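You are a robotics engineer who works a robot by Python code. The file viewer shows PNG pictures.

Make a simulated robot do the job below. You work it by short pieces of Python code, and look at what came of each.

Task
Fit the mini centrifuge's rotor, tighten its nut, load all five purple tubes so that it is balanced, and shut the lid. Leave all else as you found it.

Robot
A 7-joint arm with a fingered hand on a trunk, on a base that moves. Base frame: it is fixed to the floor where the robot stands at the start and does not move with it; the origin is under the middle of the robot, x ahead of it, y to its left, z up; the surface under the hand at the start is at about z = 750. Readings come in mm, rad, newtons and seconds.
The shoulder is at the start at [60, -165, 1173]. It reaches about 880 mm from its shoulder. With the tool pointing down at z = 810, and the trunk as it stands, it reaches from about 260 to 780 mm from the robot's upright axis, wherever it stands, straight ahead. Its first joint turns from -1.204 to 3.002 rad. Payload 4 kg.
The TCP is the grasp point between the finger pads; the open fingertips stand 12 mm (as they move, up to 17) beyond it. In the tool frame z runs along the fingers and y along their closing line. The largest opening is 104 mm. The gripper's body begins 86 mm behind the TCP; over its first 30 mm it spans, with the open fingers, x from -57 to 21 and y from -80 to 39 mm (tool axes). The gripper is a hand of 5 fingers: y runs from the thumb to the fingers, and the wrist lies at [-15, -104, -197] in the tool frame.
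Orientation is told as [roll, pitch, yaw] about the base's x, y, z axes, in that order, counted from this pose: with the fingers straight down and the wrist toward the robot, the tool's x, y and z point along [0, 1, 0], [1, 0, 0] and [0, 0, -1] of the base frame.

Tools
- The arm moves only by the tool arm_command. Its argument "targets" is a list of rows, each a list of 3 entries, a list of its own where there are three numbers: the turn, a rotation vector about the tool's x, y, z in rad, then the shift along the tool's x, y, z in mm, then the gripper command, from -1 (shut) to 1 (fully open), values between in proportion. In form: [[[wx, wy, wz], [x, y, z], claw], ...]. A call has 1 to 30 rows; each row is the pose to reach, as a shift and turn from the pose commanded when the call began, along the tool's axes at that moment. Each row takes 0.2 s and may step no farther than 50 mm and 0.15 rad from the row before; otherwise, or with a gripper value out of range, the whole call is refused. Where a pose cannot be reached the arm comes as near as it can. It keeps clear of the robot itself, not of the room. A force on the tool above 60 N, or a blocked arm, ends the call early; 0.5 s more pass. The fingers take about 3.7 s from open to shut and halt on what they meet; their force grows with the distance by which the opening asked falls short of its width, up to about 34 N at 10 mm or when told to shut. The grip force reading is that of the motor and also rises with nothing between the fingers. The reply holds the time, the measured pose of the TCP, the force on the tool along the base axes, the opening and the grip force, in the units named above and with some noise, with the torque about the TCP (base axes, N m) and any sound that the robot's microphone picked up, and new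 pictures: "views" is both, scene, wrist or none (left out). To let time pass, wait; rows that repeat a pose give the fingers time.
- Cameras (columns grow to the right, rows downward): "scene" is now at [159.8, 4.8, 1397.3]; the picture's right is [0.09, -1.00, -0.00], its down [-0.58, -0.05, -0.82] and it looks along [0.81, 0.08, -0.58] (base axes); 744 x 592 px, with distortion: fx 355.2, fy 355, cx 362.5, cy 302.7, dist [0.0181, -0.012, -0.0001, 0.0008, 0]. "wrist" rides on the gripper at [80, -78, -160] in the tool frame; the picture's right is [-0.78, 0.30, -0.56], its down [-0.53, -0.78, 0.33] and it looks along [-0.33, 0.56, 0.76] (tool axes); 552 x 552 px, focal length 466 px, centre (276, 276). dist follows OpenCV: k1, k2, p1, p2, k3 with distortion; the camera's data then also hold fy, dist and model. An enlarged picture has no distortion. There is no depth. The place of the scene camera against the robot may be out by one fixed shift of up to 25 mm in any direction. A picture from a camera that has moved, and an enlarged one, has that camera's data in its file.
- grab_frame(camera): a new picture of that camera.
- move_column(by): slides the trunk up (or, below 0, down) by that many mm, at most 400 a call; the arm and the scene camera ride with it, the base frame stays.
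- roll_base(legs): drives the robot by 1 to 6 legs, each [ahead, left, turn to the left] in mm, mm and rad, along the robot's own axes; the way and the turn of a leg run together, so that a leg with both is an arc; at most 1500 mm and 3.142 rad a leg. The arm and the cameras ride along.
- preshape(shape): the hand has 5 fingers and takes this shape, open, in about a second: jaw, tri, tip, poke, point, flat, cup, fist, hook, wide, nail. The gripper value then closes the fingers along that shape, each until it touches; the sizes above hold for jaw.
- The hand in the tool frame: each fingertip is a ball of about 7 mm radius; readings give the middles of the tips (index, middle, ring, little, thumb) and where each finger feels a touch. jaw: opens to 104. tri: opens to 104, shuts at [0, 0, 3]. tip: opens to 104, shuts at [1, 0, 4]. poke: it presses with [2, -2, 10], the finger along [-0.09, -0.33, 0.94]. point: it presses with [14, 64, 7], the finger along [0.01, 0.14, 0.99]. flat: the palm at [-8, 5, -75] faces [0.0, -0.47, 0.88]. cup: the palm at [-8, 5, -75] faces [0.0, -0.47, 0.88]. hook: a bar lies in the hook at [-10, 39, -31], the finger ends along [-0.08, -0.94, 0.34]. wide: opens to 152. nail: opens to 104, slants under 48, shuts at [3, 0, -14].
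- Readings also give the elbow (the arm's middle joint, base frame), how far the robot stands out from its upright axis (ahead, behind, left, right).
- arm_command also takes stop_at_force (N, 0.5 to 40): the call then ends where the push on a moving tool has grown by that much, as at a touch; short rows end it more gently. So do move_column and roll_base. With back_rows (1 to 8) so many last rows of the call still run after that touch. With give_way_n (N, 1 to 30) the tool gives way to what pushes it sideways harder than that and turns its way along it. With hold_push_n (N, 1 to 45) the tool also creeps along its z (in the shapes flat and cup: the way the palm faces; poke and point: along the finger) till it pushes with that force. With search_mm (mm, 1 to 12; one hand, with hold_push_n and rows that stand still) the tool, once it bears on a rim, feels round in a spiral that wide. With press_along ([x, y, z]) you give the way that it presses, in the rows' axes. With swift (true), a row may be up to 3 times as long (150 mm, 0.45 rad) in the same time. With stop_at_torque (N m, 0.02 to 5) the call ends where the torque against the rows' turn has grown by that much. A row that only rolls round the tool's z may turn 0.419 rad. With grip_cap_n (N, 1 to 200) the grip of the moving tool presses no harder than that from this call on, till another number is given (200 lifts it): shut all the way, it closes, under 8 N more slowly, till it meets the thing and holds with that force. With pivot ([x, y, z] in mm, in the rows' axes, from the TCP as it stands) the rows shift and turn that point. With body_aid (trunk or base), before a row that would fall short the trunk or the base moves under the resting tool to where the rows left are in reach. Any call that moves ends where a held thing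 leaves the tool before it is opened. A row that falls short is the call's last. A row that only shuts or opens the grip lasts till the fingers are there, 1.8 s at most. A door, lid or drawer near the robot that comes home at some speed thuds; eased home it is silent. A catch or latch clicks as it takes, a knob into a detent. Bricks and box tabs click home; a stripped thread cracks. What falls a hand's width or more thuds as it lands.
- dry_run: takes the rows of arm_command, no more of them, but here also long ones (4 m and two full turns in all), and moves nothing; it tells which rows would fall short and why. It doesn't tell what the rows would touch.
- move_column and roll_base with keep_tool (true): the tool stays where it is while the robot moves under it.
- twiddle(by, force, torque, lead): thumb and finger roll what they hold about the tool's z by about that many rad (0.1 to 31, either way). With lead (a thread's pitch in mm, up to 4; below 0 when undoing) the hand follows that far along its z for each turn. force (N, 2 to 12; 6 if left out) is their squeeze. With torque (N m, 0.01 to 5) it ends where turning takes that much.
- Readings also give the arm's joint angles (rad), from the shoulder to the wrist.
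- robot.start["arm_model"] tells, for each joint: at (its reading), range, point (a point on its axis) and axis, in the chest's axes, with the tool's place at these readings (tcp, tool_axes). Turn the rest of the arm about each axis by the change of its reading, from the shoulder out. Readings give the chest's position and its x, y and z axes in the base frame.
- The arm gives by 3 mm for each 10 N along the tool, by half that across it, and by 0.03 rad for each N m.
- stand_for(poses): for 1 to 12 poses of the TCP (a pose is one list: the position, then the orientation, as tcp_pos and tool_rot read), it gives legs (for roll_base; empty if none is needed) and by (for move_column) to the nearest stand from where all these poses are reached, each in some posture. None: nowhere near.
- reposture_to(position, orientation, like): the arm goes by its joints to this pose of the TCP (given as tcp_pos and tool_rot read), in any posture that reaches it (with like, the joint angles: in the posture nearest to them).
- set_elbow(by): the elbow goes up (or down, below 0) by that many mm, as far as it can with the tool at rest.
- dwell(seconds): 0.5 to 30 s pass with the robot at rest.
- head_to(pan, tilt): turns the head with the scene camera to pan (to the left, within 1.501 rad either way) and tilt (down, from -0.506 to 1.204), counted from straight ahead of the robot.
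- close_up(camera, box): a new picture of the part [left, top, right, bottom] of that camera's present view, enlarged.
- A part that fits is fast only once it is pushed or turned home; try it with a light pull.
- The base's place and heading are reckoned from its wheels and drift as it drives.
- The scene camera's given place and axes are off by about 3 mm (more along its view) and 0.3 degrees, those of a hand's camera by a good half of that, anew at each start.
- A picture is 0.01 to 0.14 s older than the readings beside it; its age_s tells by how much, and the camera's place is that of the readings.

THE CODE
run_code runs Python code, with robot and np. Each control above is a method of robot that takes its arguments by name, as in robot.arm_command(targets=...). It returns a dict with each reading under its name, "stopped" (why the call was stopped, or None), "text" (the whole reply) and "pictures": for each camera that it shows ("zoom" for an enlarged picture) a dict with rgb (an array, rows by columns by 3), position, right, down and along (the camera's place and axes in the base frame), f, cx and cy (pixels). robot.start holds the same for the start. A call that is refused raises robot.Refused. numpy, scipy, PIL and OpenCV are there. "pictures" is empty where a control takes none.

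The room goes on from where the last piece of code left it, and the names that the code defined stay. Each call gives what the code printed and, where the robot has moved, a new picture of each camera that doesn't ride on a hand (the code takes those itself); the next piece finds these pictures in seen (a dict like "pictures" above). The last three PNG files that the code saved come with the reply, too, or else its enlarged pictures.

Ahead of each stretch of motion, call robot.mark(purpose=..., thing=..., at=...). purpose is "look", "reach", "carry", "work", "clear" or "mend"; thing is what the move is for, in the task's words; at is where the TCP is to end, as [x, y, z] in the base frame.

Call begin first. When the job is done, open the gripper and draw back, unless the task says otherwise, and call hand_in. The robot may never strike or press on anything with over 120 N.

Request:
begin()

```text
The code runs in /workdir/runs/start0.
time: 0.0
tcp_pos: [433.6, -289.0, 1068.0]
tool_rot: [0.001, -0.002, 0.0]
wrist_force: [-1.0, 0.0, -1.2]
moment: [-0.01, 0.01, 0.0]
gripper_width: 103.5
gripper_force: 0.1
shape: jaw
fingertips: [[6.0, 57.9, 2.1], [-10.8, 59.1, 3.7], [-28.4, 59.4, -0.2], [-42.9, 56.7, -18.6], [-0.3, -59.3, 2.8]]
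joint angles: [0.674, 1.407, -0.258, 2.272, -1.847, 1.504, -2.409]
elbow: [115.2, -499.8, 1139.1]
trunk travel left (down, up): [-668.0, 242.0]
robot x, y, heading: [-0.8, -1.9, 0.005]
stands out: [511.0, 240.0, 240.0, 578.0]
chest position: [0.9, -4.5, 1173.7]
chest axes: [[1.0, 0.0, -0.0014], [0.0, 1.0, 0.0036], [0.0014, -0.0036, 1.0]]
head pan, tilt: [0.091, 0.616]
at 0 s; pictures: scene
```

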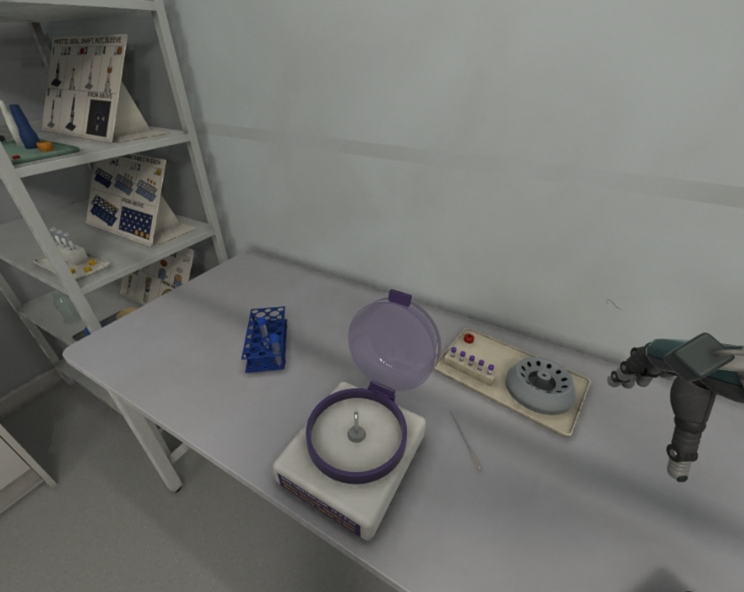

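```python
print(robot.start.keys())
for k,v in robot.start.items():
    if k not in ('pictures',): print(k, v)
p=robot.start['pictures']
for c in p:
    print(c,{k:v for k,v in p[c].items() if k!='rgb'})
from PIL import Image
def sv(pic,name):
    Image.fromarray(pic['rgb'].astype(np.uint8)).save(name)
z1=robot.close_up(camera='scene',box=[430,310,600,445])['pictures']['zoom']
z2=robot.close_up(camera='scene',box=[265,370,445,550])['pictures']['zoom']
z3=robot.close_up(camera='scene',box=[215,290,325,385])['pictures']['zoom']
print({k:v for k,v in z1.items() if k!='rgb'}, z1['rgb'].shape)
sv(z1,'z1.png');sv(z2,'z2.png');sv(z3,'z3.png')
```

```text
dict_keys(['stopped', 'text', 'time', 'tcp_pos', 'tool_rot', 'wrist_force', 'moment', 'gripper_width', 'gripper_force', 'shape', 'fingertips', 'joint angles', 'elbow', 'trunk travel left (down, up)', 'robot x, y, heading', 'stands out', 'chest position', 'chest axes', 'head pan, tilt', 'pictures', 'arm_model'])
stopped None
text time: 0.0
tcp_pos: [433.6, -289.0, 1068.0]
tool_rot: [0.001, -0.002, 0.0]
wrist_force: [-1.0, 0.0, -1.2]
moment: [-0.01, 0.01, 0.0]
gripper_width: 103.5
gripper_force: 0.1
shape: jaw
fingertips: [[6.0, 57.9, 2.1], [-10.8, 59.1, 3.7], [-28.4, 59.4, -0.2], [-42.9, 56.7, -18.6], [-0.3, -59.3, 2.8]]
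joint angles: [0.674, 1.407, -0.258, 2.272, -1.847, 1.504, -2.409]
elbow: [115.2, -499.8, 1139.1]
trunk travel left (down, up): [-668.0, 242.0]
robot x, y, heading: [-0.8, -1.9, 0.005]
stands out: [511.0, 240.0, 240.0, 578.0]
chest position: [0.9, -4.5, 1173.7]
chest axes: [[1.0, 0.0, -0.0014], [0.0, 1.0, 0.0036], [0.0014, -0.0036, 1.0]]
head pan, tilt: [0.091, 0.616]
time 0.0
tcp_pos [433.6, -289.0, 1068.0]
tool_rot [0.001, -0.002, 0.0]
wrist_force [-1.0, 0.0, -1.2]
moment [-0.01, 0.01, 0.0]
gripper_width 103.5
gripper_force 0.1
shape jaw
fingertips [[6.0, 57.9, 2.1], [-10.8, 59.1, 3.7], [-28.4, 59.4, -0.2], [-42.9, 56.7, -18.6], [-0.3, -59.3, 2.8]]
joint angles [0.674, 1.407, -0.258, 2.272, -1.847, 1.504, -2.409]
elbow [115.2, -499.8, 1139.1]
trunk travel left (down, up) [-668.0, 242.0]
robot x, y, heading [-0.8, -1.9, 0.005]
stands out [511.0, 240.0, 240.0, 578.0]
chest position [0.9, -4.5, 1173.7]
chest axes [[1.0, 0.0, -0.0014], [0.0, 1.0, 0.0036], [0.0014, -0.0036, 1.0]]
head pan, tilt [0.091, 0.616]
arm_model {'at': [0.6744, 1.40726, -0.25813, 2.27172, -1.84621, 1.50517, -2.40925], 'range': [[-1.15192, 2.96706], [-0.40143, 2.56563], [-2.56563, 2.56563], [0.03491, 2.51327], [-2.86234, 2.86234], [-2.00713, 2.00713], [-3.00197, 3.00197]], 'point': [[58.4, -90.8, 0.3], [58.4, -160.8, 0.6], [68.8, -261.5, -12.0], [111.2, -495.5, -33.2], [189.2, -441.5, 10.2], [326.6, -295.8, 95.4], [359.8, -296.1, 51.6]], 'axis': [[0.0, -1.0, 0.0036], [-0.7802, -0.0022, -0.6255], [0.1018, -0.9871, -0.1234], [-0.3975, -0.1541, 0.9045], [0.6313, 0.6695, 0.3915], [-0.5327, 0.7412, -0.4085], [0.6038, -0.0052, -0.7971]], 'slides': [False, False, False, False, False, False, False], 'tcp': [431.5, -282.1, -101.7], 'tool_axes': [[0.0003, 1.0, -0.0063], [1.0, -0.0003, 0.0025], [0.0025, -0.0063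, -1.0]]}
scene {'position': array([ 159.8,    4.8, 1397.3]), 'right': array([ 0.0907, -0.9959, -0.0037]), 'down': array([-0.5767, -0.0495, -0.8155]), 'along': array([ 0.8119,  0.0761, -0.5788]), 'f': 355.2, 'cx': 362.5, 'cy': 302.7, 'fy': 355.0, 'dist': array([ 0.0181, -0.012 , -0.0001,  0.0008,  0.    ]), 'model': 'radial', 'age_s': 0.125}
wrist {'position': array([ 356.9, -208.8, 1228.2]), 'right': array([ 0.2959, -0.7762,  0.5568]), 'down': array([-0.7775, -0.5344, -0.3317]), 'along': array([ 0.555 , -0.3346, -0.7615]), 'f': 465.5, 'cx': 276.0, 'cy': 276.0, 'age_s': 0.115}
{'position': array([ 159.8,    4.8, 1397.3]), 'right': array([ 0.0907, -0.9959, -0.0037]), 'down': array([-0.5767, -0.0495, -0.8155]), 'along': array([ 0.8119,  0.0761, -0.5788]), 'f': 1557.0, 'cx': -292.3, 'cy': -31.9, 'age_s': 0.125} (590, 744, 3)
at 0 s; pictures: z1.png, z2.png, z3.png
```

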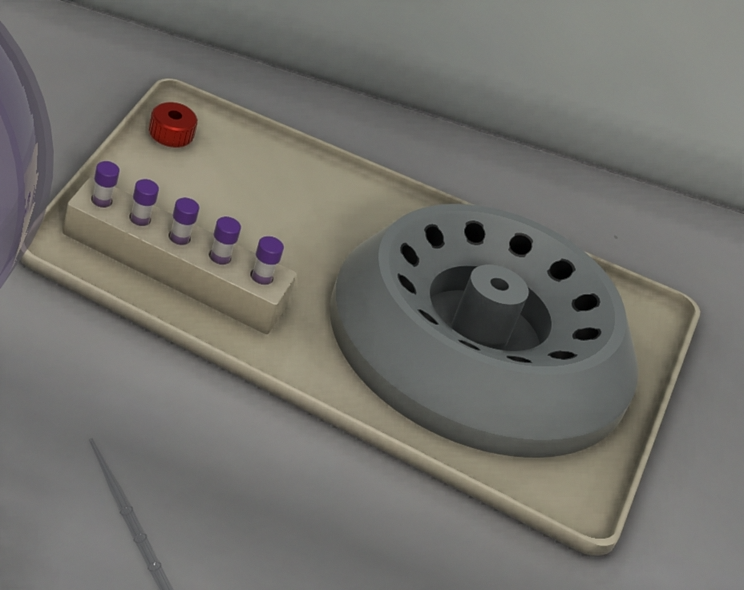

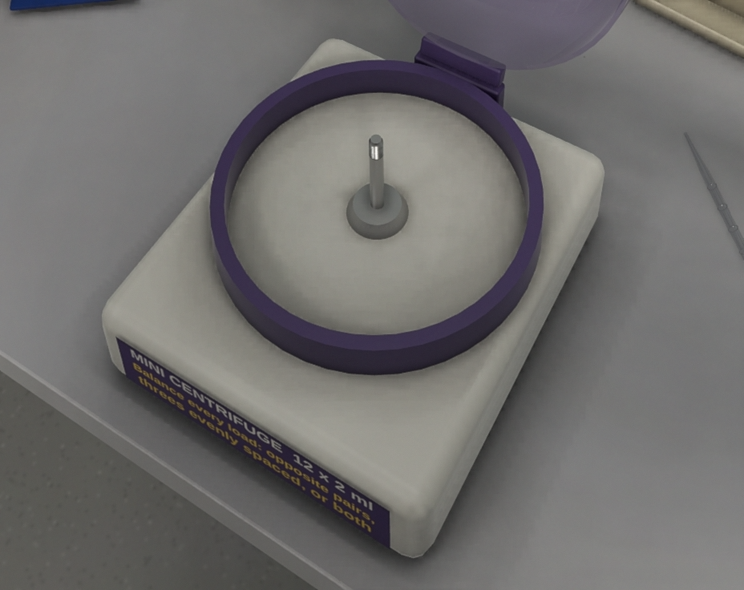

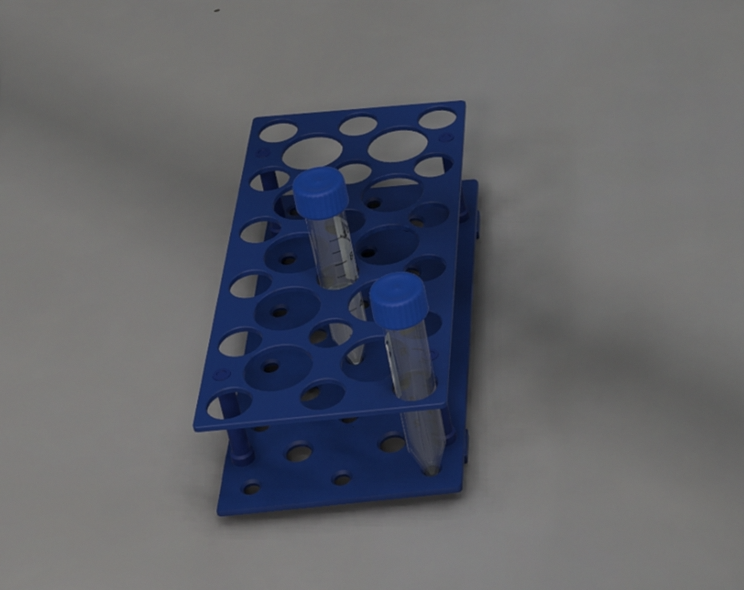

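```python
w0=robot.grab_frame(camera='wrist')['pictures']['wrist']
sv(w0,'w0.png')
z4=robot.close_up(camera='scene',box=[495,345,585,420])['pictures']['zoom']
z5=robot.close_up(camera='scene',box=[435,325,510,390])['pictures']['zoom']
sv(z4,'z4.png');sv(z5,'z5.png')
for z in (z4,z5): print({k:v for k,v in z.items() if k!='rgb'}, z['rgb'].shape)
```

```text
{'position': array([ 159.8,    4.8, 1397.3]), 'right': array([ 0.0907, -0.9959, -0.0037]), 'down': array([-0.5767, -0.0495, -0.8155]), 'along': array([ 0.8119,  0.0761, -0.5788]), 'f': 2802.7, 'cx': -1020.2, 'cy': -332.4, 'age_s': 0.125} (590, 744, 3)
{'position': array([ 159.8,    4.8, 1397.3]), 'right': array([ 0.0907, -0.9959, -0.0037]), 'down': array([-0.5767, -0.0495, -0.8155]), 'along': array([ 0.8119,  0.0761, -0.5788]), 'f': 3228.3, 'cx': -624.8, 'cy': -202.1, 'age_s': 0.125} (590, 744, 3)
at 0 s; pictures: w0.png, z4.png, z5.png
```

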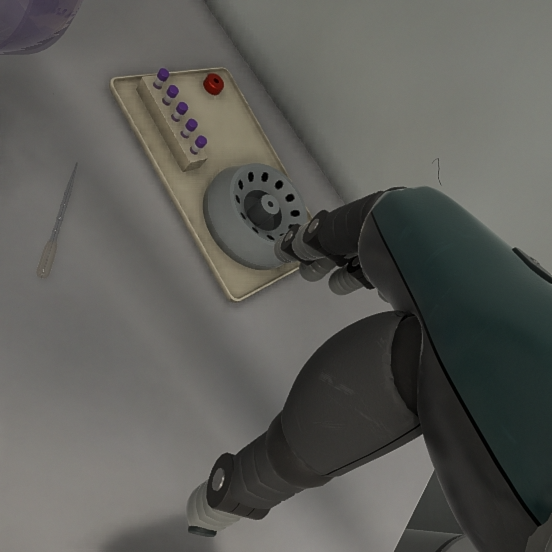

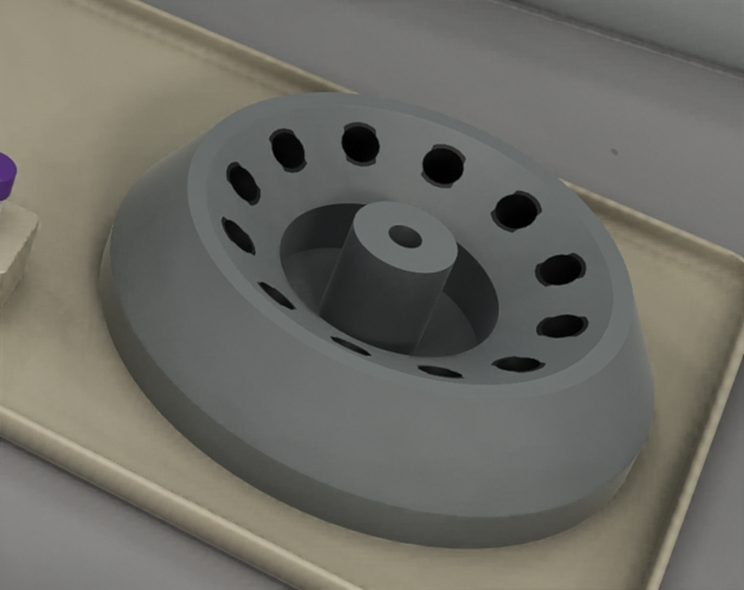

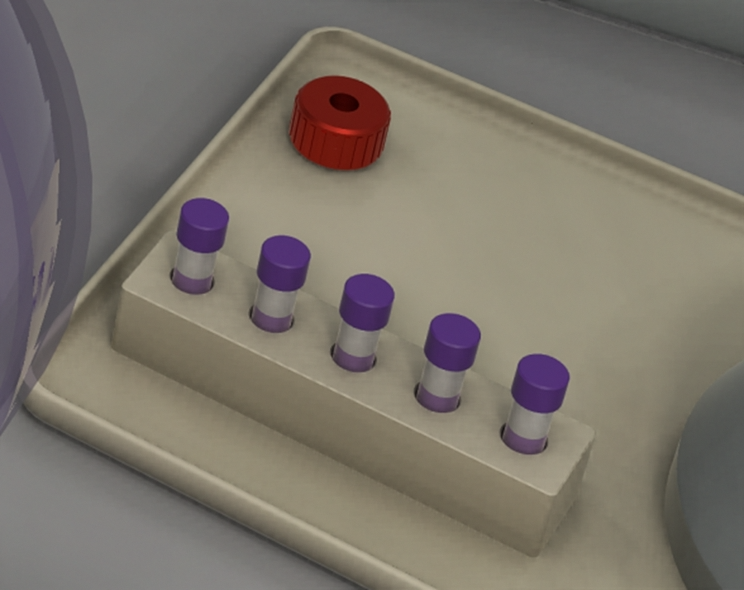

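```python
wz1=robot.close_up(camera='wrist',box=[195,155,315,275])['pictures']['zoom']
wz2=robot.close_up(camera='wrist',box=[105,55,235,185])['pictures']['zoom']
z6=robot.close_up(camera='scene',box=[320,280,460,410])['pictures']['zoom']
sv(wz1,'wz1.png');sv(wz2,'wz2.png');sv(z6,'z6.png')
for z in (wz1,wz2,z6): print({k:v for k,v in z.items() if k!='rgb'}, z['rgb'].shape)
```

```text
{'position': array([ 356.9, -208.8, 1228.2]), 'right': array([ 0.2959, -0.7762,  0.5568]), 'down': array([-0.7775, -0.5344, -0.3317]), 'along': array([ 0.555 , -0.3346, -0.7615]), 'f': 2141.1, 'cx': 372.6, 'cy': 556.6, 'age_s': 0.115} (552, 552, 3)
{'position': array([ 356.9, -208.8, 1228.2]), 'right': array([ 0.2959, -0.7762,  0.5568]), 'down': array([-0.7775, -0.5344, -0.3317]), 'along': array([ 0.555 , -0.3346, -0.7615]), 'f': 1976.4, 'cx': 726.1, 'cy': 938.4, 'age_s': 0.115} (552, 552, 3)
{'position': array([ 159.8,    4.8, 1397.3]), 'right': array([ 0.0907, -0.9959, -0.0037]), 'down': array([-0.5767, -0.0495, -0.8155]), 'along': array([ 0.8119,  0.0761, -0.5788]), 'f': 1613.1, 'cx': 247.6, 'cy': 103.1, 'age_s': 0.125} (590, 744, 3)
at 0 s; pictures: wz1.png, wz2.png, z6.png
```

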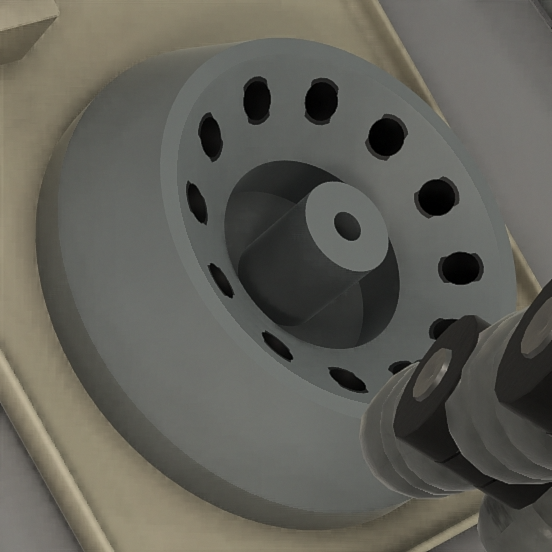

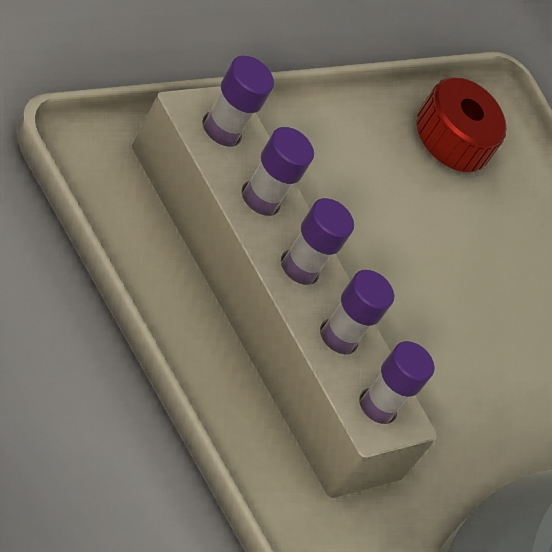

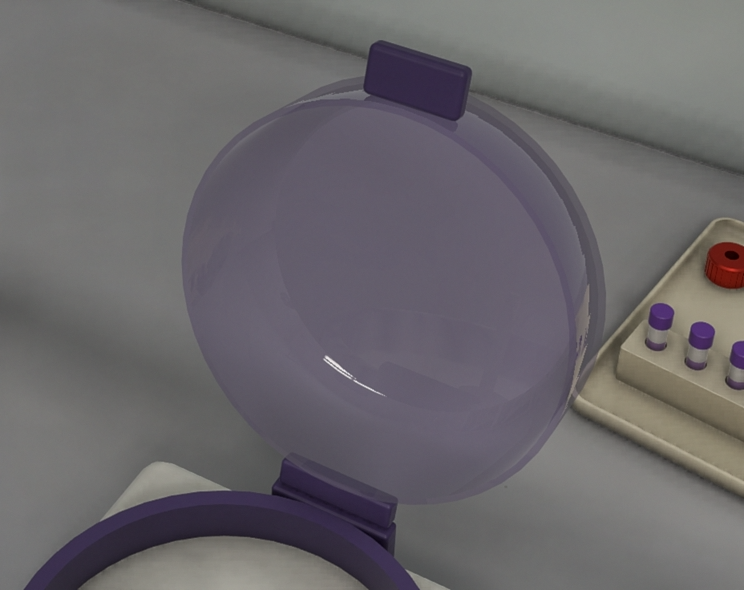

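```python
import cv2
from scipy.spatial.transform import Rotation as Rot
from scipy.optimize import least_squares
np.set_printoptions(precision=2,suppress=True,linewidth=150)
def ray(p,u,v):
    if 'dist' in p and p.get('dist') is not None:
        K=np.array([[p['f'],0,p['cx']],[0,p.get('fy',p['f']),p['cy']],[0,0,1]])
        x,y=cv2.undistortPoints(np.array([[[u,v]]],float),K,np.array(p['dist']))[0,0]
    else:
        x=(u-p['cx'])/p['f'];y=(v-p['cy'])/p['f']
    d=np.array(p['along'])+x*np.array(p['right'])+y*np.array(p['down'])
    return np.array(p['position'],float),d/np.linalg.norm(d)
def onz(p,u,v,z,off=0):
    o,d=ray(p,u,v);o=o+off
    return o+d*(z-o[2])/d[2]
def proj(p,P,off=0):
    P=np.atleast_2d(P)-np.array(p['position'])-off
    x=P@np.array(p['right']);y=P@np.array(p['down']);z=P@np.array(p['along'])
    x=x/z;y=y/z
    if 'dist' in p:
        k1,k2,p1,p2,k3=p['dist'];r2=x*x+y*y;s=1+k1*r2+k2*r2*r2
        x,y=x*s+2*p1*x*y+p2*(r2+2*x*x),y*s+p1*(r2+2*y*y)+2*p2*x*y
    return np.stack([p['cx']+p['f']*x,p['cy']+p.get('fy',p['f'])*y],1)
def tri(rays):
    A=np.zeros((3,3));b=np.zeros(3)
    for o,d in rays:
        M=np.eye(3)-np.outer(d,d);A+=M;b+=M@o
    X=np.linalg.solve(A,b)
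    return X,[round(float(np.linalg.norm(np.cross(X-o,d))),1) for o,d in rays]
pairs={'hub':((z4,405,237),(wz1,347.5,226.5)),
'nut':((z5,344,102),(wz2,472.5,110)),
't1':((z5,204,212),(wz2,251,74)),
't2':((z5,284,250),(wz2,291.5,145)),
't3':((z5,368,289),(wz2,331,217)),
't4':((z5,454,329),(wz2,372,289)),
't5':((z5,542,370),(wz2,413,360)),
'blk':((z5,555,494),(wz2,363,457)),
'blkb':((z5,537,556),(wz2,333,497)),
'blk2':((z5,124,287),(wz2,160,93)),
}
for k,(a,b) in pairs.items():
    print(k,*tri([ray(*a),ray(*b)]))
```

```text
hub [ 778.43 -362.05  776.07] [1.4, 1.4]
nut [ 922.94 -216.15  760.46] [1.4, 1.4]
t1 [ 832.36 -159.29  793.93] [1.0, 1.0]
t2 [ 821.05 -179.51  792.24] [1.1, 1.1]
t3 [ 808.02 -199.8   791.86] [1.0, 1.0]
t4 [ 796.4  -220.47  790.31] [1.0, 1.0]
t5 [ 784.84 -241.11  788.81] [1.1, 1.1]
blk [ 765.38 -245.62  763.34] [0.9, 0.9]
blkb [ 766.87 -246.32  738.15] [1.0, 1.0]
blk2 [ 828.07 -140.47  768.95] [1.4, 1.4]
at 0 s; pictures: none, as the robot has not moved
```

```python
s0=robot.start['pictures']['scene']
def res(x):
    off=x[:3];R=Rot.from_rotvec(x[3:6]).as_matrix()
    r=[];P={}
    for k,(a,b) in pairs.items():
        o,d=ray(*a);o2,d2=ray(*b);d=R@d;o=o+off
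        n=np.cross(d,d2);n/=np.linalg.norm(n)
        r.append((o-o2)@n/0.3)
        P[k]=tri([(o,d),(o2,d2)])[0]
    zs=np.array([P['t%d'%i][2] for i in range(1,6)])
    r+=list((zs-zs.mean())/0.7)
    r.append((P['blk'][2]-P['blk2'][2])/1)
    r.append((P['blkb'][2]-753)/2)
    r+=list(x[3:6]/0.006)
    r+=list(off/15)
    res.P=P
    return r
s=least_squares(res,np.zeros(6),x_scale=[10,10,10,.005,.005,.005]);print(s.x[:3],s.x[3:]*1000,s.fun)
for k,v in res.P.items():print(k,v)
off=s.x[:3]
for n,(u,v) in dict(edgeL=(66,357),edgeR=(410,590),backL=(247,250),backR=(610,358),pip1=(451,411),pip2=(480,471),rack1=(246,373),rack2=(286,368)).items():
    print(n,onz(s0,u,v,750,off))
print('cf',onz(z2,415,558,752,off),onz(z2,112,368,752,off))
for z in (790,800,810,820,830):
    print(z,onz(z2,377,213,z,off),onz(z2,376,140,z+40,off),onz(z2,420,510,z,off))
```

```text
[-1.87 -6.55  3.08] [-1.21 -0.42  7.13] [-0.79  0.48  1.09  0.39  1.05  0.97  0.21  0.4  -0.77 -2.91  0.94 -0.32  0.48 -0.28 -0.82 -0.35  0.06 -0.2  -0.07  1.19 -0.12 -0.44  0.21]
hub [ 762.06 -355.56  795.42]
nut [ 915.32 -216.1   768.58]
t1 [ 824.3  -160.18  802.79]
t2 [ 812.38 -180.06  801.92]
t3 [ 798.65 -199.94  802.48]
t4 [ 786.3  -220.09  801.94]
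t5 [ 773.96 -240.11  801.56]
blk [ 754.   -244.37  777.68]
blkb [ 755.43 -245.05  753.11]
blk2 [ 820.15 -141.66  778.03]
edgeL [760.85 830.86 750.  ]
edgeR [347.68 -52.03 750.  ]
backL [1393.79  577.58  750.  ]
backR [ 879.88 -571.83  750.  ]
pip1 [ 675.67 -148.1   750.  ]
pip2 [ 542.01 -186.99  750.  ]
rack1 [746.16 343.75 750.  ]
rack2 [771.26 249.64 750.  ]
cf [406.23  14.25 752.  ] [485.66 190.64 752.  ]
790 [570.98  49.89 790.  ] [592.16  52.16 830.  ] [412.32  12.53 790.  ]
800 [564.21  49.04 800.  ] [584.54  51.21 840.  ] [408.16  12.3  800.  ]
810 [557.45  48.19 810.  ] [576.93  50.27 850.  ] [403.99  12.06 810.  ]
820 [550.68  47.35 820.  ] [569.32  49.32 860.  ] [399.82  11.83 820.  ]
830 [543.91  46.5  830.  ] [561.7   48.38 870.  ] [395.65  11.59 830.  ]
at 0 s; pictures: none, as the robot has not moved
```

```python
z7=robot.close_up(camera='scene',box=[330,402,384,448])['pictures']['zoom']
sv(z7,'z7.png')
r=robot.stand_for(poses=[[762,-355,790,0,0,0],[915,-216,762,0,0,0],[557,48,860,0,0,0],[824,-160,800,0,0,0]])
print(r['text'])
r=robot.stand_for(poses=[[762,-355,790,0,0,-0.3],[557,48,860,0,0,0]])
print(r['text'])
import inspect
print([m for m in dir(robot) if not m.startswith('_')])
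```

```text
legs: [[300.0, 0.0, 0.0]]
by: 0.0
legs: [[150.0, 0.0, 0.0]]
by: 0.0
['Refused', 'start']
at 0 s; pictures: scene, z7.png
```

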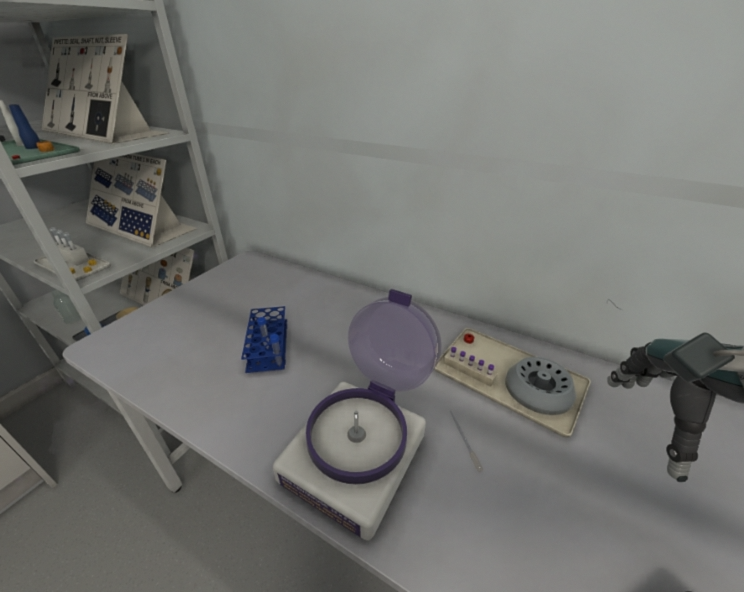

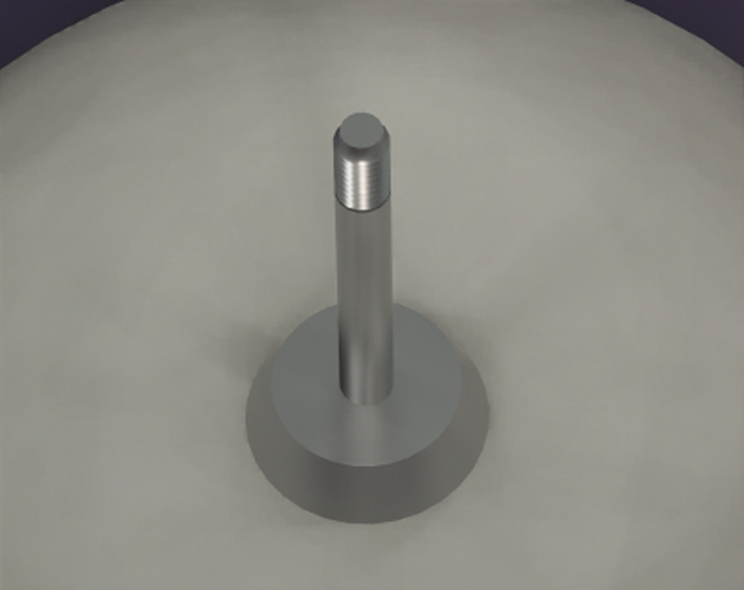

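```python
Rs=Rot.from_rotvec(s.x[3:6]).as_matrix()
def corr(p,off=off,R=Rs):
    q=dict(p);q['position']=np.array(p['position'])+off
    for k in ('right','down','along'):q[k]=R@np.array(p[k])
    return q
def fitc(P):
    P=np.array(P)[:,:2]
    A=np.c_[2*P,np.ones(len(P))];x=np.linalg.lstsq(A,(P**2).sum(1),rcond=None)[0]
    r=np.sqrt(x[2]+x[0]**2+x[1]**2)
    return x[:2],r,np.std(np.linalg.norm(P-x[:2],axis=1))
def circ_on_axis(p,pts,c,z0):
    # find z so that circle centre is closest to axis c
    f=lambda z: fitc([onz(p,u,v,z[0]) for u,v in pts])[0]-c
    z=least_squares(f,[z0]).x[0]
    return z,fitc([onz(p,u,v,z) for u,v in pts])
c=res.P['hub'][:2]
z4c=corr(z4)
H4=[(360,143),(443,165),(516,211),(560,270),(562,326),(518,364),(441,372),(351,345),(276,295),(238,235),(243,183),(287,149)]
Hw=[(321,101),(387,136),(437,197),(461,268),(348,379),(277,346),(221,280),(196,202),(210,136),(257,100)]
for n,p,pts in [('holes',z4c,H4),('holesw',wz1,Hw),
 ('hub',z4c,[(354,224),(388,201),(457,250),(424,273),(377,259),(435,215)]),
 ('hubw',wz1,[(306,207),(333,181),(388,243),(361,271),(320,246),(372,203)]),
 ('recess',z4c,[(280,248),(300,213),(340,203),(498,308),(480,343),(435,356),(320,315),(470,252)]),
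 ('recessw',wz1,[(225,220),(245,174),(285,160),(399,285),(380,332),(340,348),(250,293)]),
 ('rim in',z4c,[(206,185),(240,122),(320,103),(613,305),(580,365),(500,384),(350,353),(250,277),(520,172)]),
 ('rim out',z4c,[(188,185),(230,112),(315,92),(637,315),(590,382),(505,398),(350,367),(240,285),(540,165)]),
 ('rim outw',wz1,[(161,160),(195,72),(280,38),(400,85),(490,195),(516,290),(350,411),(220,312)]),
 ('skirt top',z4c,[(110,250),(150,355),(300,475),(480,517),(600,487),(654,400)]),
 ('skirt bot',z4c,[(100,280),(150,395),(300,505),(470,548),(590,516),(640,455)]),
 ('skirt botw',wz1,[(36,230),(60,145),(70,340),(190,475),(340,529)]),
 ]:
    z,(cc,r,e)=circ_on_axis(p,pts,c,780)
    print(n,round(z,1),cc,round(r,1),round(e,2))
    if 'holes' in n:
        P=np.array([onz(p,u,v,z) for u,v in pts])[:,:2]-cc
        print(np.degrees(np.arctan2(P[:,1],P[:,0])))
z2c=corr(z2);z7c=corr(z7)
print(onz(z2c,415,558,752),[onz(z2c,420,510,z) for z in (800,805,810)])
for zb in (805,810):
    cc,r,e=fitc([onz(z7c,u,v,zb) for u,v in [(246,415),(489,410),(368,523),(280,490),(455,487)]])
    print('base',cc,r,e)
    print('collar',circ_on_axis(z7c,[(272,385),(462,380),(367,466),(300,322),(432,320)],cc,820))
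    print('tip',circ_on_axis(z7c,[(340,131),(383,131),(361,112),(361,149)],cc,860))
    print('thread bot',circ_on_axis(z7c,[(334,188),(391,188),(362,212),(342,204)],cc,860))
    print('ring out',circ_on_axis(z2c,[(210,205),(543,200),(378,60),(380,351),(260,305),(495,305)],cc,830))
    print('ring in',circ_on_axis(z2c,[(225,205),(528,200),(378,71),(380,335),(270,295)],cc,830))
```

```text
holes 788.9 [ 762.12 -355.46] 44.7 0.17
[  -3.02  -33.05  -63.17  -93.49 -123.22 -153.13  177.42  147.26  117.03   86.87   57.21   27.04]
holesw 788.9 [ 762.17 -355.26] 44.8 0.15
[  27.14   -3.2   -33.18  -63.17 -152.68  177.12  146.98  116.81   87.02   57.04]
hub 795.6 [ 762.01 -355.64] 14.2 0.38
hubw 795.8 [ 762.13 -355.36] 13.7 0.26
recess 778.6 [ 762.08 -355.53] 29.7 0.19
recessw 778.5 [ 762.16 -355.29] 29.6 0.19
rim in 795.2 [ 762.14 -355.42] 54.3 1.22
rim out 795.9 [ 761.78 -356.04] 59.6 0.76
rim outw 796.0 [ 762.29 -354.92] 58.7 0.76
skirt top 764.1 [ 762.06 -355.55] 74.2 0.32
skirt bot 753.1 [ 761.85 -355.92] 75.0 0.35
skirt botw 758.3 [ 762.11 -355.41] 76.6 1.2
[406.42  15.24 752.  ] [array([408.34,  13.36, 800.  ]), array([406.26,  13.23, 805.  ]), array([404.17,  13.11, 810.  ])]
base [561.86  50.64] 17.96307526564348 0.09081202216833903
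collar (np.float64(812.9624231333536), (array([561.86,  50.65]), np.float64(14.062140712446489), np.float64(0.08799119977120344)))
tip (np.float64(870.649104446275), (array([561.86,  50.68]), np.float64(3.0625559094197845), np.float64(0.05573518307012943)))
thread bot (np.float64(857.9335781316049), (array([561.86,  50.68]), np.float64(4.018997652814122), np.float64(0.04164540494634063)))
ring out (np.float64(827.0456086388922), (array([561.9 ,  50.34]), np.float64(93.55338905560903), np.float64(0.7414199582731881)))
ring in (np.float64(826.3333944104711), (array([561.87,  50.55]), np.float64(85.31272393327168), np.float64(0.4595247625508135)))
base [558.47  50.2 ] 17.812220839083516 0.09004938017484238
collar (np.float64(817.895554473628), (array([558.47,  50.21]), np.float64(13.944046447252054), np.float64(0.08725224712599006)))
tip (np.float64(875.097781080435), (array([558.46,  50.24]), np.float64(3.0368364777750916), np.float64(0.055267117417732166)))
thread bot (np.float64(862.4890404373), (array([558.46,  50.24]), np.float64(3.9852459938348366), np.float64(0.04129566562679598)))
ring out (np.float64(831.860469038887), (array([558.51,  49.9 ]), np.float64(92.76772497378178), np.float64(0.7351934919033432)))
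ring in (np.float64(831.1542360867024), (array([558.48,  50.11]), np.float64(84.59626518481869), np.float64(0.4556656601677002)))
at 0 s; pictures: none, as the robot has not moved
```

```python
am=robot.start['arm_model']
Q0=np.array(am['at']);PT=np.array(am['point']);AX=np.array(am['axis']);AX/=np.linalg.norm(AX,axis=1)[:,None];RNG=np.array(am['range'])
T0=np.array(am['tcp']);TA=np.array(am['tool_axes']).T
R0=np.array([[0,1,0],[1,0,0],[0,0,-1.]]).T
def rpy2R(r): return Rot.from_euler('xyz',r).as_matrix()@R0
def R2rpy(R): return Rot.from_matrix(R@R0.T).as_euler('xyz')
def fk(q):
    R=np.eye(3);t=np.zeros(3);pts=[];axs=[]
    for i in range(7):
        pts.append(R@PT[i]+t);axs.append(R@AX[i])
        Ri=Rot.from_rotvec(AX[i]*(q[i]-Q0[i])).as_matrix()
        t=t+R@(PT[i]-Ri@PT[i]);R=R@Ri
    return R@T0+t,R@TA,np.array(pts),np.array(axs)
def ik(p,R,q,it=60,qref=Q0,kn=0.05):
    q=np.array(q,float)
    for k in range(it):
        pp,RR,pts,axs=fk(q)
        e=np.r_[(p-pp)/300,Rot.from_matrix(R@RR.T).as_rotvec()]
        J=np.r_[np.cross(axs,pp-pts).T/300,axs.T]
        Ji=J.T@np.linalg.inv(J@J.T+1e-3*np.eye(6))
        dq=Ji@e+(np.eye(7)-Ji@J)@(qref-q)*(kn if k<it-10 else 0)
        dq*=min(1,0.3/max(1e-9,np.abs(dq).max()))
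        q=np.clip(q+dq,RNG[:,0],RNG[:,1])
    return q,np.linalg.norm(e[:3])*300,np.linalg.norm(e[3:]),pts
def Rz(a): return Rot.from_euler('z',a).as_matrix()
D=np.radians
z6c=corr(z6)
# centrifuge axis
a=onz(z2c,420,510,805);b=onz(z2c,112,312,805);cc=onz(z2c,600,160,805)
print(a,b,cc,np.degrees(np.arctan2(*(cc-a)[[1,0]])),np.degrees(np.arctan2(*(b-a)[[1,0]])))
SP=np.array([561.9,50.6]);ang=D(-24)
ua=np.array([np.cos(ang),np.sin(ang),0]);ub=np.array([-np.sin(ang),np.cos(ang),0])
def onplane(p,u,v,P0,n):
    o,d=ray(p,u,v);return o+d*((P0-o)@n)/(d@n)
for n,uv in dict(tabtop=(423,55),tabbot=(412,108),hinge=(337,505),hinge2=(342,480)).items():
    P=onplane(z6c,*uv,np.r_[SP,0],ub);print(n,P,(P[:2]-SP)@ua[:2])
poses={'rotor':([762,-355,787],[0,0,0]),'nut':([915,-216,762],[0,0,0]),'t1':([824,-160,796],[0,0,0.1]),'sp':([562,50,930],[0,0,0.3]),
'sp-20':([562,50,880],[0,0,-0.35]),'sp100':([562,50,880],[0,0,1.75]),'spL':([562,50,880],[0.6,0,0.3]),'spR':([562,50,880],[-0.6,0,0.3])}
for bx,by,h,dz in [(220,0,0,0),(160,0,0.3,0),(180,-40,0.3,0),(130,0,0.5,0)]:
    print('base',bx,by,h,dz,'edge gap',337-(bx*.906-by*.423))
    for n,(p,r) in poses.items():
        pc=Rz(-h)@(np.array(p)-[bx,by,1171+dz]);Rc=Rz(-h)@rpy2R(r)
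        q,e1,e2,pts=ik(pc,Rc,Q0)
        print('  ',n,q,round(e1,1),round(e2,3),'elbow',Rz(h)@pts[3]+[bx,by,1171+dz])
```

```text
[406.26  13.23 805.  ] [487.39 185.26 805.  ] [609.65 -78.73 805.  ] -24.32904519025001 64.74914221873115
tabtop [ 717.52  -18.69 1030.72] 170.34767541160912
tabbot [ 710.37  -15.51 1008.67] 162.52608370525155
hinge [658.73   7.49 818.96] 105.9928038634657
hinge2 [662.57   5.78 831.76] 110.19650956215787
base 220 0 0 0 edge gap 137.68
   rotor [ 0.35  1.09 -0.54  1.67 -2.29  0.88 -2.7 ] 0.0 0.0 elbow [ 351.45 -457.67 1021.64]
   nut [ 0.81  0.54 -0.8   1.14 -2.52  0.95 -2.71] 0.0 0.0 elbow [ 504.66 -325.23  977.38]
   t1 [ 0.66  0.68 -0.79  1.65 -2.57  1.15 -2.54] 0.0 0.0 elbow [ 457.2  -364.58  965.54]
   sp [ 0.83  0.35 -1.16  2.47 -2.69  2.01 -1.95] 0.6 0.003 elbow [ 525.04 -262.4   959.95]
   sp-20 [ 1.33  0.21 -1.75  2.29 -2.34  2.01 -0.79] 8.4 0.038 elbow [ 603.84 -214.07 1086.81]
   sp100 [ 1.14  0.68 -1.4   2.14 -1.68  1.05 -3.  ] 20.2 0.523 elbow [ 530.33 -358.85 1056.5 ]
   spL [ 0.24  0.65 -0.73  2.43 -2.55  1.19 -2.12] 0.0 0.0 elbow [ 359.6  -357.83  905.99]
   spR [ 1.52 -0.03 -1.96  2.19 -2.28  2.01 -1.41] 4.9 0.022 elbow [ 616.64 -131.52 1145.78]
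base 160 0 0.3 0 edge gap 192.04
   rotor [ 0.16  1.47 -0.63  1.57 -2.11  0.53 -2.46] 0.0 0.0 elbow [ 384.86 -451.93 1131.62]
   nut [ 0.73  0.79 -0.65  1.03 -2.39  0.87 -2.75] 0.0 0.0 elbow [ 501.64 -307.24  998.53]
   t1 [ 0.51  0.95 -0.59  1.58 -2.46  1.03 -2.51] 0.0 0.0 elbow [ 453.58 -361.15 1000.65]
   sp [ 0.73  0.69 -0.88  2.48 -2.62  1.92 -1.96] 0.0 0.0 elbow [ 505.73 -275.95  977.44]
   sp-20 [ 1.15  0.61 -1.52  2.32 -2.47  2.01 -0.97] 17.8 0.08 elbow [ 569.03 -228.25 1053.12]
   sp100 [ 0.84  0.96 -1.    2.11 -1.65  1.14 -3.  ] 24.4 0.631 elbow [ 497.28 -346.01 1040.23]
   spL [ 0.03  0.91 -0.39  2.41 -2.46  1.02 -2.02] 0.0 0.0 elbow [ 366.23 -380.9   958.13]
   spR [ 1.43  0.39 -1.88  2.24 -2.41  2.01 -1.53] 14.6 0.066 elbow [ 599.36 -151.7  1118.97]
base 180 -40 0.3 0 edge gap 157.0
   rotor [ 0.14  1.49 -0.65  1.72 -2.31  0.58 -2.22] 0.0 0.0 elbow [ 403.56 -493.   1136.41]
   nut [ 0.68  0.79 -0.66  1.18 -2.49  0.94 -2.6 ] 0.0 0.0 elbow [ 513.9  -348.7   989.72]
   t1 [ 0.51  0.91 -0.63  1.67 -2.55  1.11 -2.4 ] 0.0 0.0 elbow [ 475.84 -391.25  990.73]
   sp [ 0.81  0.54 -1.02  2.45 -2.67  2.01 -1.87] 1.1 0.005 elbow [ 545.24 -265.01  972.89]
   sp-20 [ 1.31  0.45 -1.68  2.26 -2.32  2.01 -0.76] 10.4 0.047 elbow [ 611.6  -209.94 1087.72]
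   sp100 [ 1.03  0.91 -1.26  2.14 -1.71  1.02 -3.  ] 18.1 0.468 elbow [ 545.89 -362.95 1061.2 ]
   spL [ 0.12  0.77 -0.53  2.43 -2.61  1.15 -1.96] 0.0 0.0 elbow [ 397.23 -383.41  926.42]
   spR [ 1.52  0.21 -1.94  2.16 -2.25  2.01 -1.4 ] 6.5 0.029 elbow [ 619.52 -129.74 1144.7 ]
base 130 0 0.5 0 edge gap 219.22
   rotor [ 0.28  1.7  -1.06  1.5  -2.01  0.24 -2.28] 0.0 0.0 elbow [ 423.22 -409.76 1199.45]
   nut [ 0.6   0.97 -0.53  0.96 -2.27  0.8  -2.78] 0.0 0.0 elbow [ 501.63 -294.38 1016.97]
   t1 [ 0.29  1.18 -0.46  1.54 -2.35  0.9  -2.43] 0.0 0.0 elbow [ 457.51 -359.26 1046.28]
   sp [ 0.58  0.96 -0.67  2.51 -2.54  1.81 -1.92] 0.0 0.0 elbow [ 498.48 -291.45 1008.86]
   sp-20 [ 0.94  0.85 -1.26  2.36 -2.55  2.01 -1.07] 20.3 0.092 elbow [ 546.25 -233.71 1035.53]
   sp100 [ 0.49  1.14 -0.61  2.11 -1.6   1.14 -3.  ] 27.1 0.7 elbow [ 480.38 -338.91 1046.42]
   spL [-0.12  1.42 -0.39  2.4  -2.64  0.64 -1.48] 0.0 0.0 elbow [ 429.5  -401.83 1114.08]
   spR [ 1.27  0.69 -1.71  2.29 -2.54  2.01 -1.66] 28.0 0.127 elbow [ 583.42 -166.61 1085.55]
at 0 s; pictures: none, as the robot has not moved
```

```python
ta=np.array([.906,-.423]);tb=np.array([.423,.906])
def ikbest(pc,Rc,q0=Q0):
    best=None
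    for qr in ([0.67,1.4,-0.26,2.27,-1.85,1.0,-2.0],[0.2,0.5,-0.5,2,-2.4,1,-2],[1.5,1.2,-1.5,2,-1.5,1,-2]):
        q,e1,e2,pts=ik(pc,Rc,q0,qref=np.array(qr))
        m=np.min(np.minimum(q-RNG[:,0],RNG[:,1]-q))-e1/50-e2*3
        if best is None or m>best[0]:best=(m,q,e1,e2,pts)
    return best
for sa,sb,h,dz in [(250,-100,0.4,0),(250,-100,0.4,100),(280,-160,0.4,0),(280,-160,0.4,100)]:
    sh=sa*ta+sb*tb;B=sh-(Rz(h)@[58.4,-162,0])[:2];bx,by=B
    print('base',B,h,dz,'edge gap',337-B@ta,'shoulder',sh)
    poses={'rotor':([762,-355,787],[0,0,0.2]),'nut':([915,-216,762],[0,0,0.1]),'t1':([824,-160,796],[0,0,0.0]),'tab':([715,-18,1022],[0,0,1.13])}
    for y in (-30,0,30,60,90):
        for rl in (-0.5,0,0.5):poses['sp%d %.1f'%(y,rl)]=([562,50,880],[rl,0,D(y)])
    for n,(p,r) in poses.items():
        pc=Rz(-h)@(np.array(p)-[bx,by,1171+dz]);Rc=Rz(-h)@rpy2R(r)
        m,q,e1,e2,pts=ikbest(pc,Rc)
        print('  ',n,round(m,2),q,'elbow',Rz(h)@pts[3]+[bx,by,1171+dz])
```

```text
base [ 67.32 -69.88] 0.4 0 edge gap 246.44491103573813 shoulder [ 184.2  -196.35]
   rotor 0.14 [ 1.13  1.35 -1.61  1.3  -1.71  0.45 -2.87] elbow [ 388.11 -464.76 1132.31]
   nut -0.8 [ 1.19  0.5  -1.39  0.11 -1.49  0.6  -3.  ] elbow [ 503.67 -238.12 1063.24]
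   t1 0.65 [ 1.28  0.93 -1.66  1.21 -2.21  0.78 -2.1 ] elbow [ 478.63 -352.98 1107.57]
   tab -1.33 [ 1.45  0.95 -1.25  1.5  -1.52  1.15 -3.  ] elbow [ 482.75 -357.22 1154.46]
   sp-30 -0.5 0.06 [ 1.59  0.26 -1.93  1.52 -1.83  1.95 -1.14] elbow [ 517.5  -127.95 1171.64]
   sp-30 0.0 0.15 [ 1.45  0.53 -1.72  1.92 -2.21  1.86 -0.83] elbow [ 521.04 -221.35 1133.17]
   sp-30 0.5 0.11 [ 1.14  0.75 -1.54  2.2  -2.76  1.72 -0.65] elbow [ 487.86 -303.51 1063.3 ]
   sp0 -0.5 0.15 [ 1.57  0.36 -1.91  1.81 -2.16  1.85 -1.44] elbow [ 522.75 -164.1  1166.32]
   sp0 0.0 0.41 [ 1.4   0.7  -1.68  2.08 -2.42  1.6  -1.31] elbow [ 510.61 -277.78 1123.85]
   sp0 0.5 0.15 [ 1.05  0.99 -1.42  2.21 -2.71  1.16 -1.17] elbow [ 454.19 -377.21 1073.17]
   sp30 -0.5 0.36 [ 1.53  0.54 -1.89  2.05 -2.48  1.65 -1.82] elbow [ 522.51 -224.37 1153.86]
   sp30 0.0 0.4 [ 1.35  0.87 -1.63  2.12 -2.43  1.22 -1.84] elbow [ 491.09 -332.65 1120.69]
   sp30 0.5 0.46 [ 1.14  1.09 -1.47  2.05 -2.2   0.67 -1.94] elbow [ 445.81 -401.07 1101.59]
   sp60 -0.5 0.2 [ 1.43  0.78 -1.8   2.18 -2.66  1.27 -2.3 ] elbow [ 503.55 -305.41 1132.59]
   sp60 0.0 0.46 [ 1.37  0.96 -1.63  2.03 -2.12  0.85 -2.54] elbow [ 478.04 -361.15 1129.14]
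   sp60 0.5 -0.2 [ 0.66  0.82 -0.7   1.77 -1.65  1.11 -3.  ] elbow [ 424.96 -355.4   992.39]
   sp90 -0.5 0.08 [ 1.41  0.98 -1.77  2.16 -2.47  0.76 -2.92] elbow [ 476.42 -365.74 1136.86]
   sp90 0.0 -1.82 [ 1.28  0.93 -1.48  1.84 -1.57  0.86 -3.  ] elbow [ 478.92 -354.28 1112.28]
   sp90 0.5 -2.29 [ 0.77  0.55 -0.59  1.42 -1.56  1.59 -3.  ] elbow [ 450.73 -267.28  972.92]
base [ 67.32 -69.88] 0.4 100 edge gap 246.44491103573813 shoulder [ 184.2  -196.35]
   rotor -0.08 [ 0.91  1.17 -1.59  1.05 -1.55  0.26 -3.  ] elbow [ 412.15 -430.73 1180.36]
   nut -1.76 [ 0.95  0.56 -1.16  0.35 -1.87  0.46 -2.75] elbow [ 487.66 -203.41 1118.28]
   t1 0.6 [ 1.11  0.78 -1.68  0.96 -2.26  0.58 -2.06] elbow [ 482.1  -313.72 1158.08]
   tab -1.5 [ 1.33  0.96 -1.38  1.5  -1.55  0.93 -3.  ] elbow [ 477.7  -361.25 1227.22]
   sp-30 -0.5 0.14 [ 1.37  0.21 -1.93  1.37 -2.01  1.87 -1.14] elbow [ 506.73 -117.08 1197.46]
   sp-30 0.0 0.26 [ 1.23  0.5  -1.75  1.79 -2.42  1.75 -0.83] elbow [ 506.98 -215.76 1166.57]
   sp-30 0.5 -0.23 [ 1.14  0.69 -1.83  2.03 -2.86  1.53 -0.44] elbow [ 489.53 -285.15 1151.81]
   sp0 -0.5 0.25 [ 1.36  0.32 -1.96  1.66 -2.34  1.76 -1.42] elbow [ 513.34 -153.08 1197.31]
   sp0 0.0 0.22 [ 1.19  0.66 -1.73  1.94 -2.64  1.48 -1.27] elbow [ 497.99 -270.89 1164.52]
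   sp0 0.5 -0.64 [ 0.78  0.91 -1.39  2.04 -2.86  1.02 -1.14] elbow [ 431.92 -369.48 1116.69]
   sp30 -0.5 0.19 [ 1.33  0.49 -1.96  1.89 -2.68  1.55 -1.75] elbow [ 514.24 -212.14 1191.5 ]
   sp30 0.0 0.19 [ 1.13  0.81 -1.67  1.98 -2.67  1.1  -1.79] elbow [ 480.92 -323.38 1165.74]
   sp30 0.5 0.55 [ 0.4   0.84 -0.78  1.88 -2.32  0.77 -2.34] elbow [ 377.23 -379.46 1060.45]
   sp60 -0.5 -0.31 [ 1.27  0.71 -1.93  2.02 -2.86  1.16 -2.17] elbow [ 500.07 -288.15 1186.5 ]
   sp60 0.0 0.51 [ 1.18  0.9  -1.69  1.9  -2.35  0.7  -2.48] elbow [ 475.74 -346.71 1183.66]
   sp60 0.5 -0.91 [ 0.6   0.8  -0.86  1.61 -1.62  0.91 -3.  ] elbow [ 414.28 -350.81 1075.12]
   sp90 -0.5 0.09 [ 1.18  0.91 -1.79  2.   -2.77  0.65 -2.8 ] elbow [ 473.5  -350.57 1182.97]
   sp90 0.0 -2.18 [ 1.22  0.86 -1.68  1.71 -1.58  0.63 -3.  ] elbow [ 483.1  -335.54 1190.11]
   sp90 0.5 -3.12 [ 0.71  0.51 -0.69  1.21 -1.57  1.45 -3.  ] elbow [ 438.13 -257.81 1054.06]
base [  69.12 -136.93] 0.4 0 edge gap 216.45196103573815 shoulder [ 186.  -263.4]
   rotor 0.48 [ 1.16  1.29 -1.62  1.41 -2.01  0.53 -2.52] elbow [ 405.49 -518.35 1126.81]
   nut -0.38 [ 1.21  0.42 -1.48  0.16 -1.59  0.59 -3.  ] elbow [ 508.13 -258.56 1062.69]
   t1 0.61 [ 1.3   0.8  -1.68  1.19 -2.25  0.85 -2.  ] elbow [ 498.25 -378.84 1104.  ]
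   tab -0.94 [ 1.54  0.81 -1.38  1.44 -1.54  1.09 -3.  ] elbow [ 505.34 -379.14 1169.09]
   sp-30 -0.5 0.06 [ 1.57  0.06 -1.93  1.27 -1.8   1.95 -1.2 ] elbow [ 499.19 -129.97 1165.33]
   sp-30 0.0 0.17 [ 1.48  0.33 -1.74  1.73 -2.15  1.84 -0.82] elbow [ 521.87 -219.94 1139.78]
   sp-30 0.5 0.15 [ 1.2   0.54 -1.58  2.05 -2.71  1.76 -0.6 ] elbow [ 506.33 -298.78 1063.42]
   sp0 -0.5 0.18 [ 1.58  0.17 -1.92  1.59 -2.09  1.82 -1.47] elbow [ 511.9  -165.32 1168.99]
   sp0 0.0 0.4 [ 1.44  0.49 -1.71  1.91 -2.36  1.61 -1.26] elbow [ 523.33 -274.29 1130.52]
   sp0 0.5 0.15 [ 1.11  0.77 -1.46  2.1  -2.71  1.26 -1.12] elbow [ 485.94 -376.85 1059.44]
   sp30 -0.5 0.38 [ 1.56  0.33 -1.9   1.86 -2.39  1.62 -1.79] elbow [ 523.39 -220.82 1163.54]
   sp30 0.0 0.45 [ 1.4   0.65 -1.67  1.98 -2.41  1.26 -1.77] elbow [ 515.64 -330.39 1123.32]
   sp30 0.5 0.54 [ 1.16  0.88 -1.46  1.97 -2.29  0.76 -1.82] elbow [ 478.71 -410.64 1082.23]
   sp60 -0.5 0.26 [ 1.49  0.56 -1.84  2.03 -2.6   1.29 -2.22] elbow [ 523.01 -297.81 1143.59]
   sp60 0.0 0.57 [ 1.4   0.76 -1.66  1.92 -2.16  0.89 -2.43] elbow [ 507.47 -364.17 1127.83]
   sp60 0.5 0.07 [ 1.19  0.83 -1.43  1.69 -1.47  0.74 -2.94] elbow [ 488.48 -391.21 1084.73]
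   sp90 -0.5 0.19 [ 1.45  0.76 -1.79  2.05 -2.49  0.82 -2.81] elbow [ 508.39 -364.61 1136.52]
   sp90 0.0 -1.37 [ 1.41  0.75 -1.63  1.75 -1.58  0.79 -3.  ] elbow [ 508.3  -361.7  1128.26]
   sp90 0.5 -2.14 [ 0.88  0.44 -0.72  1.31 -1.57  1.51 -3.  ] elbow [ 468.62 -288.73  984.22]
base [  69.12 -136.93] 0.4 100 edge gap 216.45196103573815 shoulder [ 186.  -263.4]
   rotor 0.57 [ 0.99  1.13 -1.67  1.18 -2.08  0.32 -2.44] elbow [ 427.89 -483.93 1181.65]
   nut -0.91 [ 1.03  0.36 -1.3   0.09 -1.68  0.42 -3.  ] elbow [ 486.49 -286.23 1114.12]
   t1 0.56 [ 1.14  0.65 -1.71  0.92 -2.31  0.65 -1.96] elbow [ 495.42 -339.18 1153.28]
   tab -1.03 [ 1.44  0.81 -1.52  1.44 -1.57  0.87 -3.  ] elbow [ 503.02 -381.45 1240.86]
   sp-30 -0.5 0.15 [ 1.35  0.01 -1.93  1.1  -1.98  1.86 -1.22] elbow [ 483.59 -118.39 1191.65]
   sp-30 0.0 0.27 [ 1.27  0.3  -1.78  1.6  -2.35  1.74 -0.82] elbow [ 507.36 -214.28 1171.3 ]
   sp-30 0.5 -0.04 [ 1.08  0.5  -1.72  1.88 -2.86  1.59 -0.5 ] elbow [ 491.88 -292.6  1126.07]
   sp0 -0.5 0.28 [ 1.38  0.12 -1.97  1.44 -2.26  1.73 -1.44] elbow [ 500.28 -154.28 1199.48]
   sp0 0.0 0.29 [ 1.24  0.45 -1.77  1.78 -2.57  1.5  -1.23] elbow [ 509.56 -268.37 1167.15]
   sp0 0.5 -0.49 [ 0.96  0.72 -1.56  1.93 -2.86  1.1  -1.03] elbow [ 470.   -369.87 1118.44]
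   sp30 -0.5 0.29 [ 1.37  0.29 -1.98  1.71 -2.57  1.53 -1.73] elbow [ 513.61 -209.51 1197.35]
   sp30 0.0 0.23 [ 1.19  0.61 -1.71  1.85 -2.63  1.14 -1.73] elbow [ 502.39 -323.31 1162.87]
   sp30 0.5 0.42 [ 0.5   0.67 -0.85  1.8  -2.44  0.86 -2.26] elbow [ 396.8  -389.05 1036.53]
   sp60 -0.5 0.04 [ 1.29  0.51 -1.91  1.88 -2.82  1.2  -2.15] elbow [ 513.02 -287.15 1181.75]
   sp60 0.0 0.49 [ 1.22  0.7  -1.71  1.79 -2.37  0.75 -2.39] elbow [ 499.6  -352.23 1175.59]
   sp60 0.5 -0.43 [ 0.97  0.74 -1.36  1.53 -1.5   0.66 -3.  ] elbow [ 472.11 -375.47 1126.64]
   sp90 -0.5 0.11 [ 1.23  0.7  -1.82  1.89 -2.76  0.72 -2.72] elbow [ 500.03 -352.37 1177.14]
   sp90 0.0 -1.65 [ 1.34  0.67 -1.83  1.61 -1.59  0.55 -3.  ] elbow [ 510.19 -339.39 1203.8 ]
   sp90 0.5 -2.98 [ 0.81  0.39 -0.8   1.1  -1.58  1.38 -3.  ] elbow [ 453.44 -275.39 1061.83]
at 0 s; pictures: none, as the robot has not moved
```

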